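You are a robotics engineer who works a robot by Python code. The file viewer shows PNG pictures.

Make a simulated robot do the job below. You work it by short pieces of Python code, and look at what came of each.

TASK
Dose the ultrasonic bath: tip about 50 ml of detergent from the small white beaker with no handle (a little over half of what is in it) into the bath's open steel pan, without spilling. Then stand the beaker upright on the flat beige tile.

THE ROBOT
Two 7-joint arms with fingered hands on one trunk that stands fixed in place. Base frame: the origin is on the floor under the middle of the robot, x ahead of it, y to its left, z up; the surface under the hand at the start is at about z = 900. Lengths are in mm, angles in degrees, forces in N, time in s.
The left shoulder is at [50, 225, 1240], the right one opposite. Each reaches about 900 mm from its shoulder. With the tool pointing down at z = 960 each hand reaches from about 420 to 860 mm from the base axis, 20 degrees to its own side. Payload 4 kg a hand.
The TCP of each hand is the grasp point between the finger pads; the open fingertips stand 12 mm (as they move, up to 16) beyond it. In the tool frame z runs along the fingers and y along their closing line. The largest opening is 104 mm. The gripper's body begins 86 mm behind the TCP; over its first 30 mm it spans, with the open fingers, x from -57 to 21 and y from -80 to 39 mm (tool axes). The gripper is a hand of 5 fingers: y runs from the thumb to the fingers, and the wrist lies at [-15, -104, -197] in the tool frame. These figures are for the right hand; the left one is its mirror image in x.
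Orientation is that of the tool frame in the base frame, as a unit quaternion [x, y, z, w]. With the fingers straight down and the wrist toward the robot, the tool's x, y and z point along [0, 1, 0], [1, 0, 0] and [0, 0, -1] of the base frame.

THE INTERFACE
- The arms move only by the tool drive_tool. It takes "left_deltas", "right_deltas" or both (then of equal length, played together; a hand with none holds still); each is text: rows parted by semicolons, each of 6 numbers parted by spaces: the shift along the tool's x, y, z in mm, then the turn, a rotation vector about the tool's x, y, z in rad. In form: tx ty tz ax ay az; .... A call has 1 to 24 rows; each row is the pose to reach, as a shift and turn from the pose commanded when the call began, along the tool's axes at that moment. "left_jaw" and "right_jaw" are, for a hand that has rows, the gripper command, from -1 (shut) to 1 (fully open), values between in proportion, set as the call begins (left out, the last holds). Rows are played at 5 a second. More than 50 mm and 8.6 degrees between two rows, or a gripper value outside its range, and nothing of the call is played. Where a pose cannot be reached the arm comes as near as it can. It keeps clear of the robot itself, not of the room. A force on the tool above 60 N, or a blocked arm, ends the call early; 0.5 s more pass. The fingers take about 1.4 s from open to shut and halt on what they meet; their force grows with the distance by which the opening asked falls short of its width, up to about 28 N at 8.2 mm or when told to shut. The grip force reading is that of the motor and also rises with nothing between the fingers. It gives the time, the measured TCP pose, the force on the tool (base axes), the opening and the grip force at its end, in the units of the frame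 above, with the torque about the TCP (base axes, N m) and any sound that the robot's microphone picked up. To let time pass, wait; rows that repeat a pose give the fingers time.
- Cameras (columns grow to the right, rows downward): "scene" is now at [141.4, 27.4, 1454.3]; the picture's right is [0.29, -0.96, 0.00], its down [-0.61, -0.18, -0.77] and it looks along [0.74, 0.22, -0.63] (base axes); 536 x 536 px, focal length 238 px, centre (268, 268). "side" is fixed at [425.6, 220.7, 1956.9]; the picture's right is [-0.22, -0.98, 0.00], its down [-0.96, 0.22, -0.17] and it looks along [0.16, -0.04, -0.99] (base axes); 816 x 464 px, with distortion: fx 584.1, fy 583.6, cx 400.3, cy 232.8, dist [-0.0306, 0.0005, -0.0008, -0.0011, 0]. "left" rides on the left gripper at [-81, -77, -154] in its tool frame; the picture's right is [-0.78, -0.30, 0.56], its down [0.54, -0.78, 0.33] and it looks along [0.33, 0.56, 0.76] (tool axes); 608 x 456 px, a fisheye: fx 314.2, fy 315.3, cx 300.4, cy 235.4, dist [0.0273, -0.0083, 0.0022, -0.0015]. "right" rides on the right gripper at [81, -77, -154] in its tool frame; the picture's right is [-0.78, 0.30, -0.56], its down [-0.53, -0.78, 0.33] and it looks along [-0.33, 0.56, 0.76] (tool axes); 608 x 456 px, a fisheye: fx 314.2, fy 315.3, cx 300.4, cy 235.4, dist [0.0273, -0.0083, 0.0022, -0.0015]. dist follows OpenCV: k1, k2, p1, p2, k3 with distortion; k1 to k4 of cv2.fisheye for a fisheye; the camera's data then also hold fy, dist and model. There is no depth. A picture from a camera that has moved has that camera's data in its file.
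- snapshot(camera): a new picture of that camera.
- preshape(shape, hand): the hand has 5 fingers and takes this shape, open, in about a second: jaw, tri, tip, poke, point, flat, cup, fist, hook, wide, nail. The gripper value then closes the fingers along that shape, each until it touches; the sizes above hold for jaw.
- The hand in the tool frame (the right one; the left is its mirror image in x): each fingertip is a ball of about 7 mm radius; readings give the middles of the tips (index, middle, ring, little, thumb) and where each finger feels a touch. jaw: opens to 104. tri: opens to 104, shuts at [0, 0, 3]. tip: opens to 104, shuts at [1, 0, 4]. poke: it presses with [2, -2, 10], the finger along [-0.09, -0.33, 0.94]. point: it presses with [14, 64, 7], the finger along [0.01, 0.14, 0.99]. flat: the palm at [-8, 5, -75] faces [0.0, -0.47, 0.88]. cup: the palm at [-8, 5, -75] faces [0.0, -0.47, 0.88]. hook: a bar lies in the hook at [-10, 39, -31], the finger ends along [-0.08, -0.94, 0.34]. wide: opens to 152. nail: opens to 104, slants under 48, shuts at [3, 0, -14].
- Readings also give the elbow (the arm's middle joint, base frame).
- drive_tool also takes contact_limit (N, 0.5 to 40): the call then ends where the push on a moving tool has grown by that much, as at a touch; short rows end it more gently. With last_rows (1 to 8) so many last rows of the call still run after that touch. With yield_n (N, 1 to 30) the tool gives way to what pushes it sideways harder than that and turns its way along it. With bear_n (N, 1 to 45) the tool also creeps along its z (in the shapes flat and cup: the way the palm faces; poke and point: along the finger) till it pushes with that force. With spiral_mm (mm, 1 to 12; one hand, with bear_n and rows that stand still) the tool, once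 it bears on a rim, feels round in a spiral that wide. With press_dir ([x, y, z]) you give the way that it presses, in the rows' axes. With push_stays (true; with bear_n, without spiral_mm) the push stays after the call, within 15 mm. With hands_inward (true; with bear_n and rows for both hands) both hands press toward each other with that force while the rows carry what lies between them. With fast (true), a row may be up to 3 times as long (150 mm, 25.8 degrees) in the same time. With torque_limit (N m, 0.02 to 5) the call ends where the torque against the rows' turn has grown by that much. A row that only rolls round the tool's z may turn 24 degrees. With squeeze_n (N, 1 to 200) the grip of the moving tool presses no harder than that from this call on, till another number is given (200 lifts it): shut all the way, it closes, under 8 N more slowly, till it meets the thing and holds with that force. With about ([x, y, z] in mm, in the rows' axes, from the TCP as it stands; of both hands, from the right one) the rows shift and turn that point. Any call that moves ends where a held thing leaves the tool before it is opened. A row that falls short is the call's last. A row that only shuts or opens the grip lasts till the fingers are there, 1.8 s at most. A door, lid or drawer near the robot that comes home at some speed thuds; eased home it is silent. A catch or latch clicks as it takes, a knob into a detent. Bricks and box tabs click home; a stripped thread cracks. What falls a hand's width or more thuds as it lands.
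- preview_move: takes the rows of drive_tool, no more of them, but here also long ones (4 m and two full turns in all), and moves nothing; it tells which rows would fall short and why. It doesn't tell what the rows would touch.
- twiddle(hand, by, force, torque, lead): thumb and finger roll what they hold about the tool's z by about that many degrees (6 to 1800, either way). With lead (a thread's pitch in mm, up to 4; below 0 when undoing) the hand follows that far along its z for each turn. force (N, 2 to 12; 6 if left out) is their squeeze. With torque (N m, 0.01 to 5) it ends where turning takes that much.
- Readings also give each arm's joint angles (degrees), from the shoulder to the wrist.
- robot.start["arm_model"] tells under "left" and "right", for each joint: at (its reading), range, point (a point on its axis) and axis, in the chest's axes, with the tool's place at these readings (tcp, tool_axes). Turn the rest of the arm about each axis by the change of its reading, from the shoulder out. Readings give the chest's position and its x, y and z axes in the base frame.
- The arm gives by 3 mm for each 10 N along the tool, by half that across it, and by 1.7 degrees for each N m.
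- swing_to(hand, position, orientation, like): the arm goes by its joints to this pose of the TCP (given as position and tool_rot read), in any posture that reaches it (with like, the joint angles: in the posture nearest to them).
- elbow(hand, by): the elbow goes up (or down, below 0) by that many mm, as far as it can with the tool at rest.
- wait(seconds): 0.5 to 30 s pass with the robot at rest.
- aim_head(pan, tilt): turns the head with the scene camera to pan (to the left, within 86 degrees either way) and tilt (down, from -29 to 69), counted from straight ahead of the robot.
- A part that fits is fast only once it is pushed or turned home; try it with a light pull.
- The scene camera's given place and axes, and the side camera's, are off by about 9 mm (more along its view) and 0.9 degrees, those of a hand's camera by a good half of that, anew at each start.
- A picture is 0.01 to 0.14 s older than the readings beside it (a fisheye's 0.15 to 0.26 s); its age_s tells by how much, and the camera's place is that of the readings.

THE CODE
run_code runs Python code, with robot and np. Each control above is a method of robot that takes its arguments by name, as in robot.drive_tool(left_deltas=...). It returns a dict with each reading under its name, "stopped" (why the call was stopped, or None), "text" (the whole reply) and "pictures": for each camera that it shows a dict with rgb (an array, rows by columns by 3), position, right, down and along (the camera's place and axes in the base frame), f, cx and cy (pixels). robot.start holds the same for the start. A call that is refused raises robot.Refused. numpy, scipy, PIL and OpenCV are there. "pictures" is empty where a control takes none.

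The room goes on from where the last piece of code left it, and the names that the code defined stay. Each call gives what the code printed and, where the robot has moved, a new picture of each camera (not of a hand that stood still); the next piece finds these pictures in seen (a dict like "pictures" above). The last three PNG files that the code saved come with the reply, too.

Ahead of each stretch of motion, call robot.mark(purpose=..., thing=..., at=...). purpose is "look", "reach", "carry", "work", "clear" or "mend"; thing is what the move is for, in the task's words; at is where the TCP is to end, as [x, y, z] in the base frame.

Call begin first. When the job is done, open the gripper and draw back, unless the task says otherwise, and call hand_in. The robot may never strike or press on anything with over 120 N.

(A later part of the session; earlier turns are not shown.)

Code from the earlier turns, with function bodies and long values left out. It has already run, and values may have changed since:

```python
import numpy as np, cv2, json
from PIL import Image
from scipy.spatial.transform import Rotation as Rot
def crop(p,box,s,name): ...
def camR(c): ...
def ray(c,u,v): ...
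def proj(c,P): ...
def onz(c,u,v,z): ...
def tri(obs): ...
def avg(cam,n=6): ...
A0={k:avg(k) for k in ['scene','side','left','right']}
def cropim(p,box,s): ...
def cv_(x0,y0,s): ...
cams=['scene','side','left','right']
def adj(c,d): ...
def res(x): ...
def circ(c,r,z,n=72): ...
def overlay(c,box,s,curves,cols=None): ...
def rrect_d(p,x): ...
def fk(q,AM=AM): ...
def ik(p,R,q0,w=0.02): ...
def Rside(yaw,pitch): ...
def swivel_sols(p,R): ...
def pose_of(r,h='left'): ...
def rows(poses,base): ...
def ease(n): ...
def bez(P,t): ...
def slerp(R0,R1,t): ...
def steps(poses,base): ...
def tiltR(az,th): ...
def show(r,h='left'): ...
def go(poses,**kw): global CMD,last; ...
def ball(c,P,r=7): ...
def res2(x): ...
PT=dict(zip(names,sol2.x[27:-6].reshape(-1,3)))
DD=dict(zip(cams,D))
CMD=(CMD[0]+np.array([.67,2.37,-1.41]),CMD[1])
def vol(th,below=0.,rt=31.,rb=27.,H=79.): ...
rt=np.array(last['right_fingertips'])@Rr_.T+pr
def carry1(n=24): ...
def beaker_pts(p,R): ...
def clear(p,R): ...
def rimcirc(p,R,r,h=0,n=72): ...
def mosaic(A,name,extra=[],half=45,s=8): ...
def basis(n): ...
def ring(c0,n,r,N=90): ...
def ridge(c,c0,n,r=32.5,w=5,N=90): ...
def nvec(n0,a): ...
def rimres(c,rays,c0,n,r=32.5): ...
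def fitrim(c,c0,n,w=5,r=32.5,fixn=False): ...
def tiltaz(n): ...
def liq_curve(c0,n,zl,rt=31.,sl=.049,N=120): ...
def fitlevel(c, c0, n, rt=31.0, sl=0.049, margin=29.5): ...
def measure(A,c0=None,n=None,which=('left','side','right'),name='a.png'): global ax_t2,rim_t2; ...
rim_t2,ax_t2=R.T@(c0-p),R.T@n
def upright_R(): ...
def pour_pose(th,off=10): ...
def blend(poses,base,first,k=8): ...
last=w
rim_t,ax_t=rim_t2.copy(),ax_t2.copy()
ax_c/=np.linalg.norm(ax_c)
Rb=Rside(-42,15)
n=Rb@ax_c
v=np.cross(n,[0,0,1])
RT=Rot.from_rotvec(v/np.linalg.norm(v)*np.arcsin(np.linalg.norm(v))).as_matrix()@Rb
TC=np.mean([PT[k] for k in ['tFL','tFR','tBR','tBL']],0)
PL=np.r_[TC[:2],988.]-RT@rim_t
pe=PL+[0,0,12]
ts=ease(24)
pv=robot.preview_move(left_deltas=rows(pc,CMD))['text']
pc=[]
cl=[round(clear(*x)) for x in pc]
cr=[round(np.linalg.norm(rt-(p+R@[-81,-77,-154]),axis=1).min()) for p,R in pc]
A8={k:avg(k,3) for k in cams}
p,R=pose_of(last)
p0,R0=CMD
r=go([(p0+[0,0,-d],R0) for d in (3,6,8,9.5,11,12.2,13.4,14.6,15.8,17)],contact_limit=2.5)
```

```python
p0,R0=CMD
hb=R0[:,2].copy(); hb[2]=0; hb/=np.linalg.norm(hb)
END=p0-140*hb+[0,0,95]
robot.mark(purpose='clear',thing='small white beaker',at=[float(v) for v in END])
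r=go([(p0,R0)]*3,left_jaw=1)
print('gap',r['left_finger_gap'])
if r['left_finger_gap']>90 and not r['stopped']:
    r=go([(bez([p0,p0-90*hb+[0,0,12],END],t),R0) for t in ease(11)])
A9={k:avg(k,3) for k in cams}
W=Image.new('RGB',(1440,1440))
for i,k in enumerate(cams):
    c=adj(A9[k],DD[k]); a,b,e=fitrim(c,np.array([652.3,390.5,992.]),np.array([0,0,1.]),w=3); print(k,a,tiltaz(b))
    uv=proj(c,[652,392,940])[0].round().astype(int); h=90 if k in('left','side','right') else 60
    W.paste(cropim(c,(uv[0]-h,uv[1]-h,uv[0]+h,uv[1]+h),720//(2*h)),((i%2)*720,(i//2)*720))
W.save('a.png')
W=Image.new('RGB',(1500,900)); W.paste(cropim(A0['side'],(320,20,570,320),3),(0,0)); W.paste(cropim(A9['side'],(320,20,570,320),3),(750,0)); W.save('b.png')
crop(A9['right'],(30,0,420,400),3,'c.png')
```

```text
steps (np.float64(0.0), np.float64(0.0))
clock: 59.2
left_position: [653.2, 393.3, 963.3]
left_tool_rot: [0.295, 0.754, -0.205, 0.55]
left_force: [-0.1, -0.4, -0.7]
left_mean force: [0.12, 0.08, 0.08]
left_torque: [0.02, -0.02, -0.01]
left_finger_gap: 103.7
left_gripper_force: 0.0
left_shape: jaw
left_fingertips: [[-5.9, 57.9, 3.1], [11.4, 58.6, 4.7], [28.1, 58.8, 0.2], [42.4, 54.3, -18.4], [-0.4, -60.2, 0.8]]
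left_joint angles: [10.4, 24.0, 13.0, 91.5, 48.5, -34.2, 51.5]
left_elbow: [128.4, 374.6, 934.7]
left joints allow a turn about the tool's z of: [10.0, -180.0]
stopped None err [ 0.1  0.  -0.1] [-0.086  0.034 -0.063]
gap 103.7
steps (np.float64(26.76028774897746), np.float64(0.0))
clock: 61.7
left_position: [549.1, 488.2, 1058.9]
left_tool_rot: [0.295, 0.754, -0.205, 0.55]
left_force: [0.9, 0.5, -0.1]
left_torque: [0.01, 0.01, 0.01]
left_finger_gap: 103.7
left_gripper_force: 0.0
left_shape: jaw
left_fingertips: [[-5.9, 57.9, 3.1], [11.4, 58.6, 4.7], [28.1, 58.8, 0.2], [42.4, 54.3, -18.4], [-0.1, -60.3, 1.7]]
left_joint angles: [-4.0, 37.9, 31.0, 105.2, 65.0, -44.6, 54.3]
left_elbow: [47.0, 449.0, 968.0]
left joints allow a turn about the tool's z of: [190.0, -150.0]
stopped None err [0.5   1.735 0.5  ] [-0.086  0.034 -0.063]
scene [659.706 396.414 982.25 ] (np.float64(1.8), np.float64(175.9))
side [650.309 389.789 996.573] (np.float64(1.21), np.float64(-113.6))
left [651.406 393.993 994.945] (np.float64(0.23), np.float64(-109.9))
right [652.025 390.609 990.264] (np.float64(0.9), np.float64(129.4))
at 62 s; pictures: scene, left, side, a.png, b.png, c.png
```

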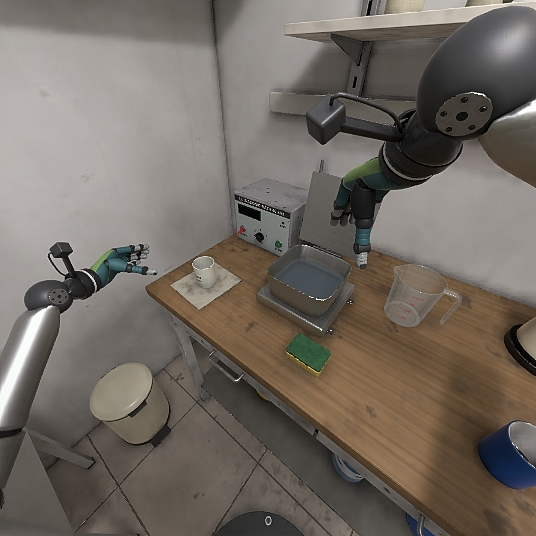

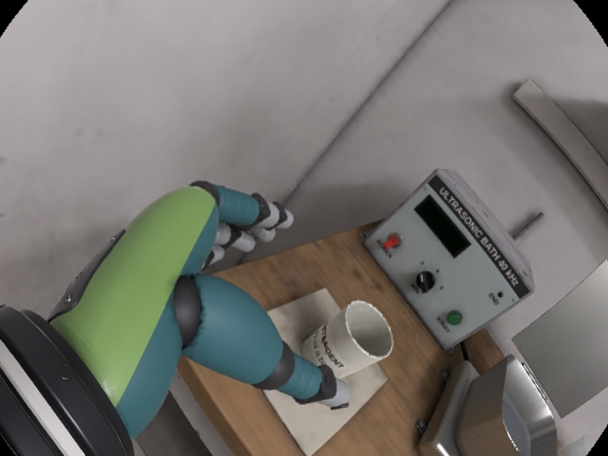

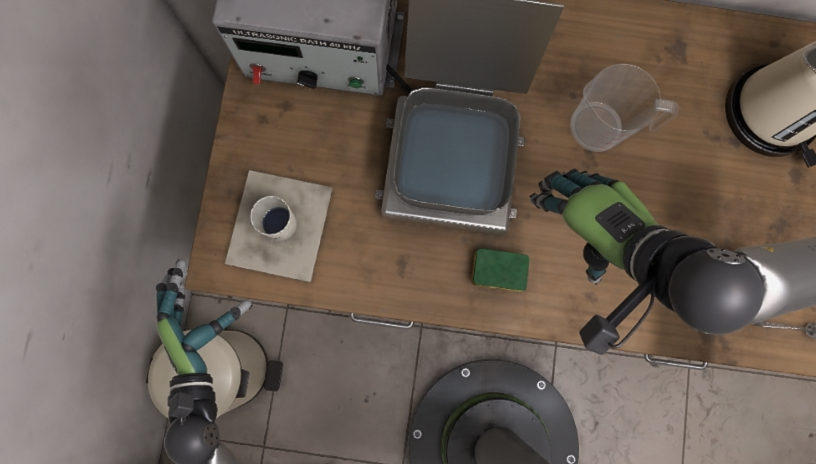

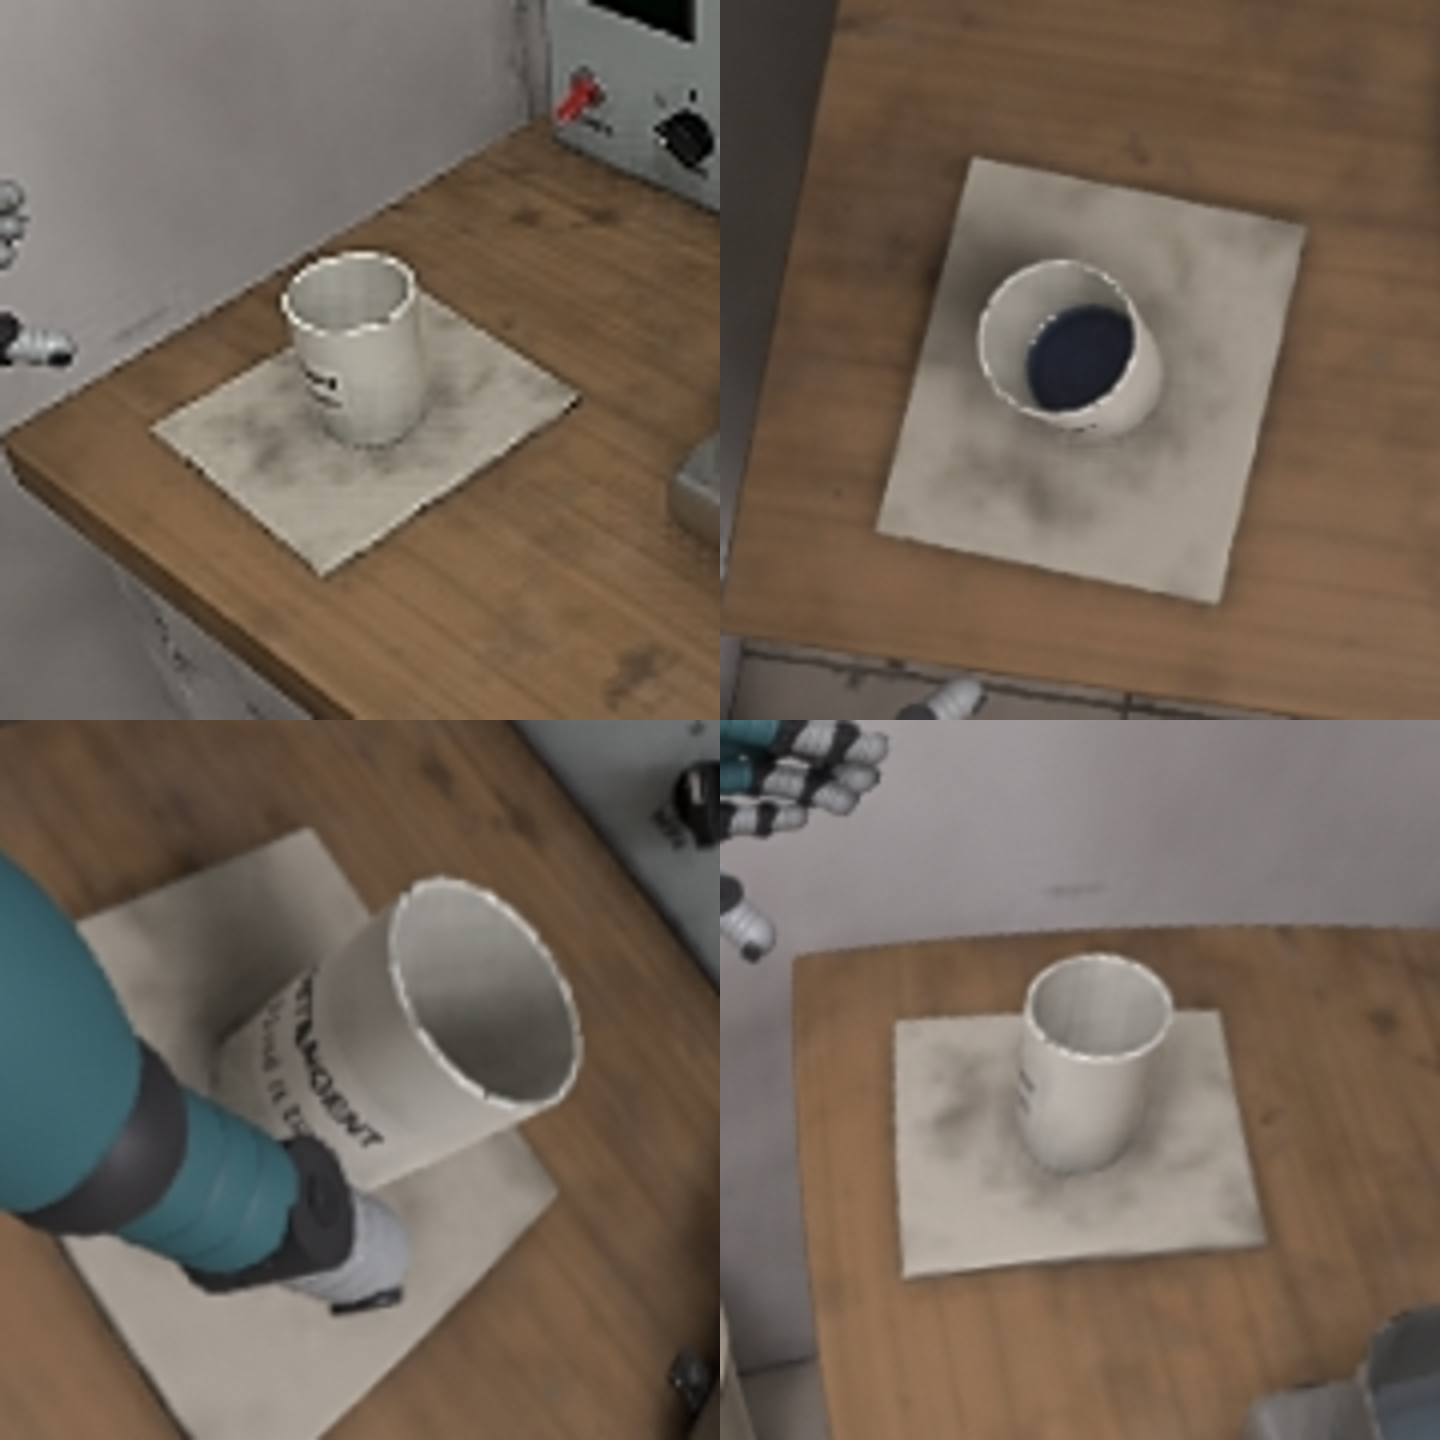

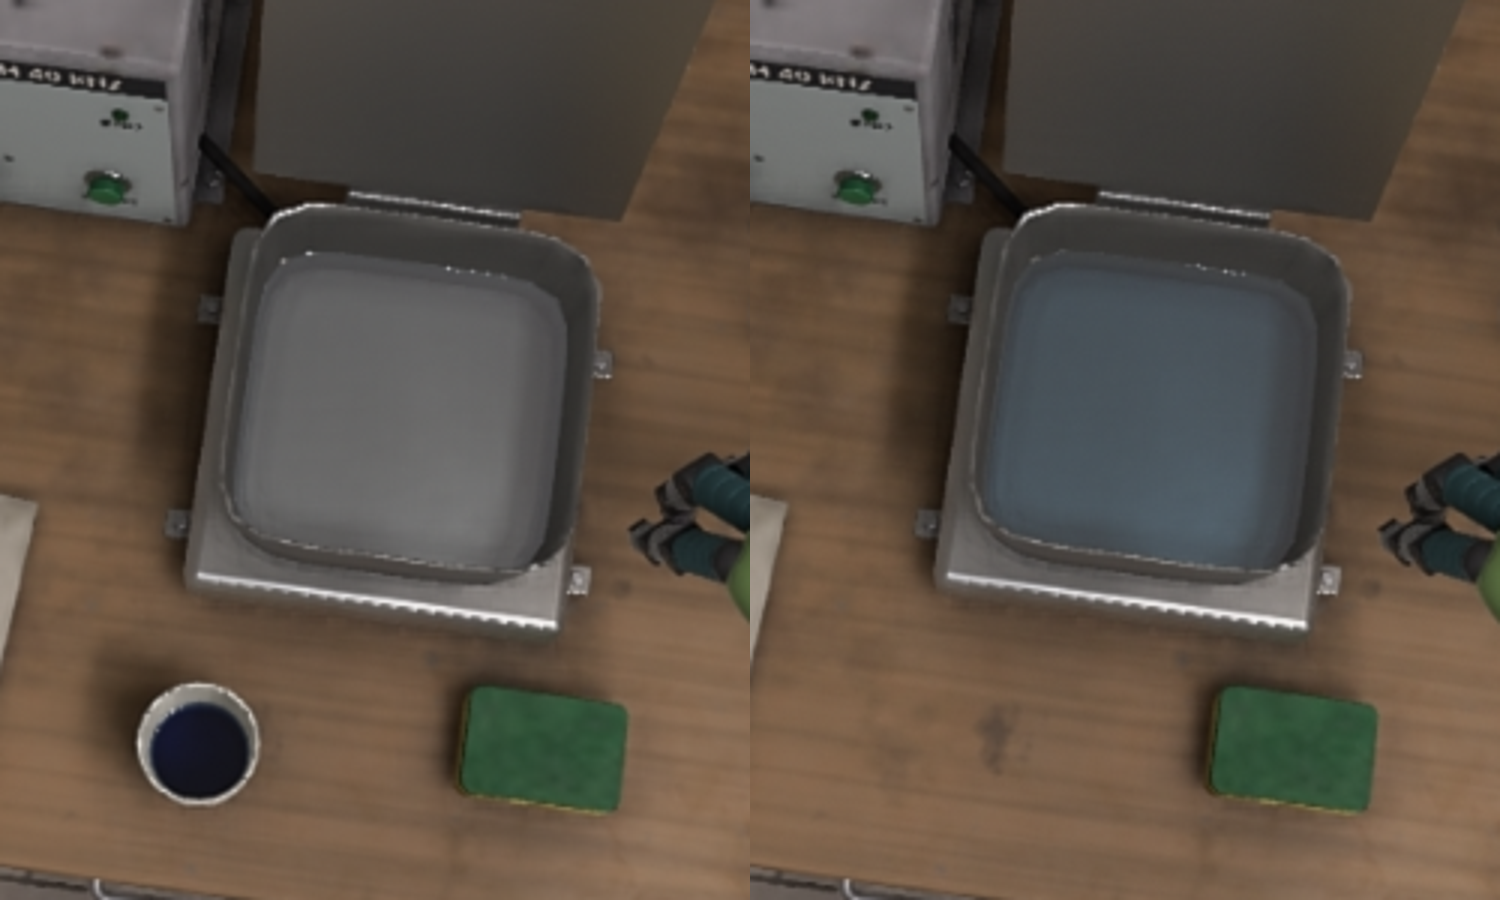

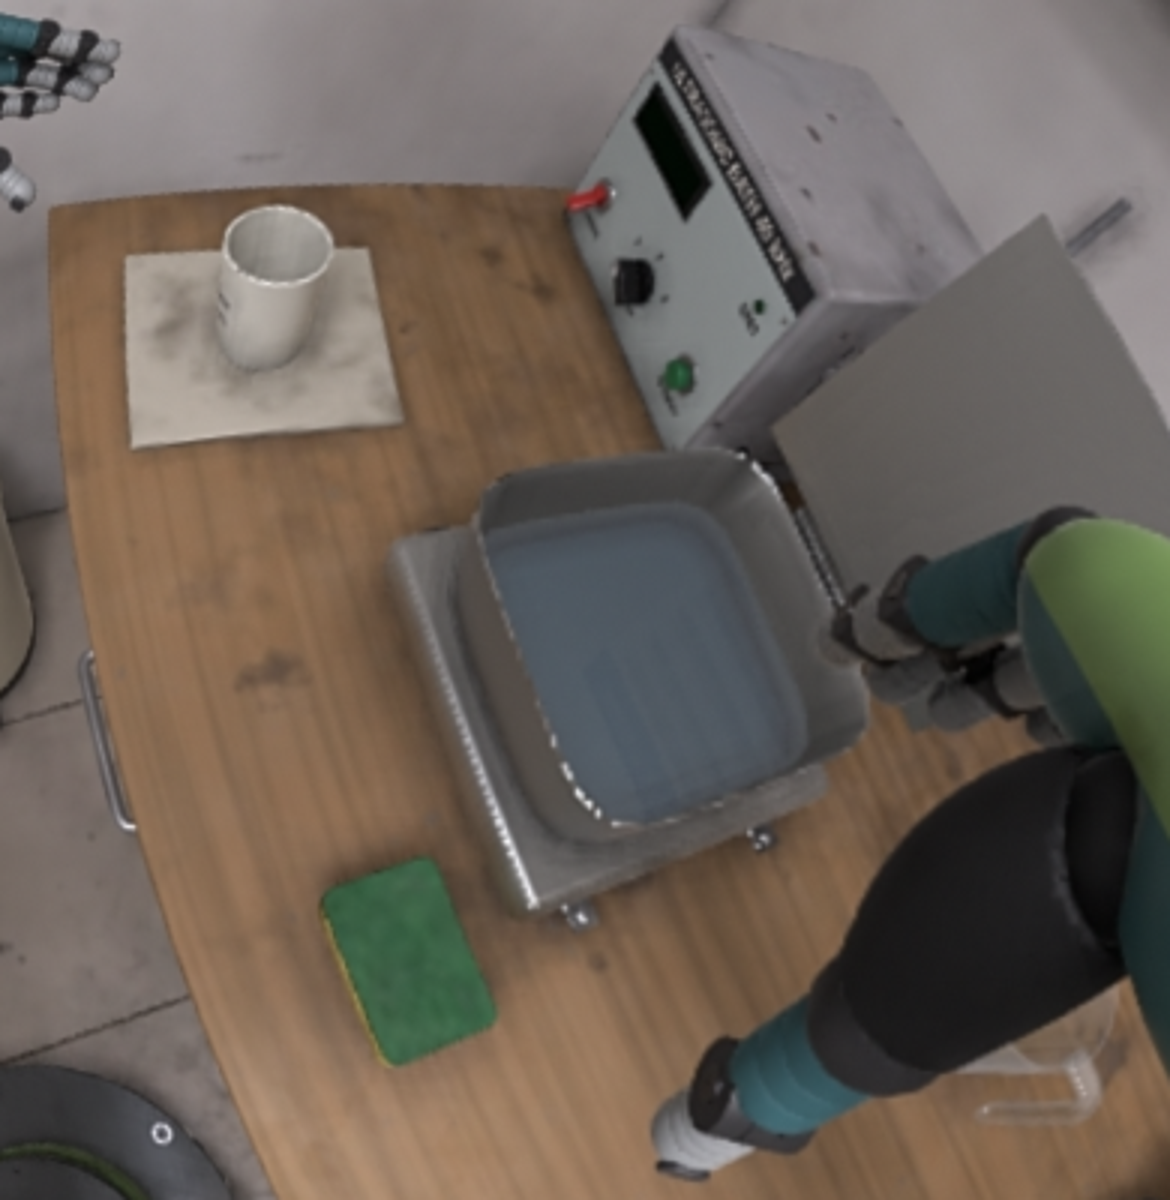

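Request:
hand_in()

```text
Handed in.
```

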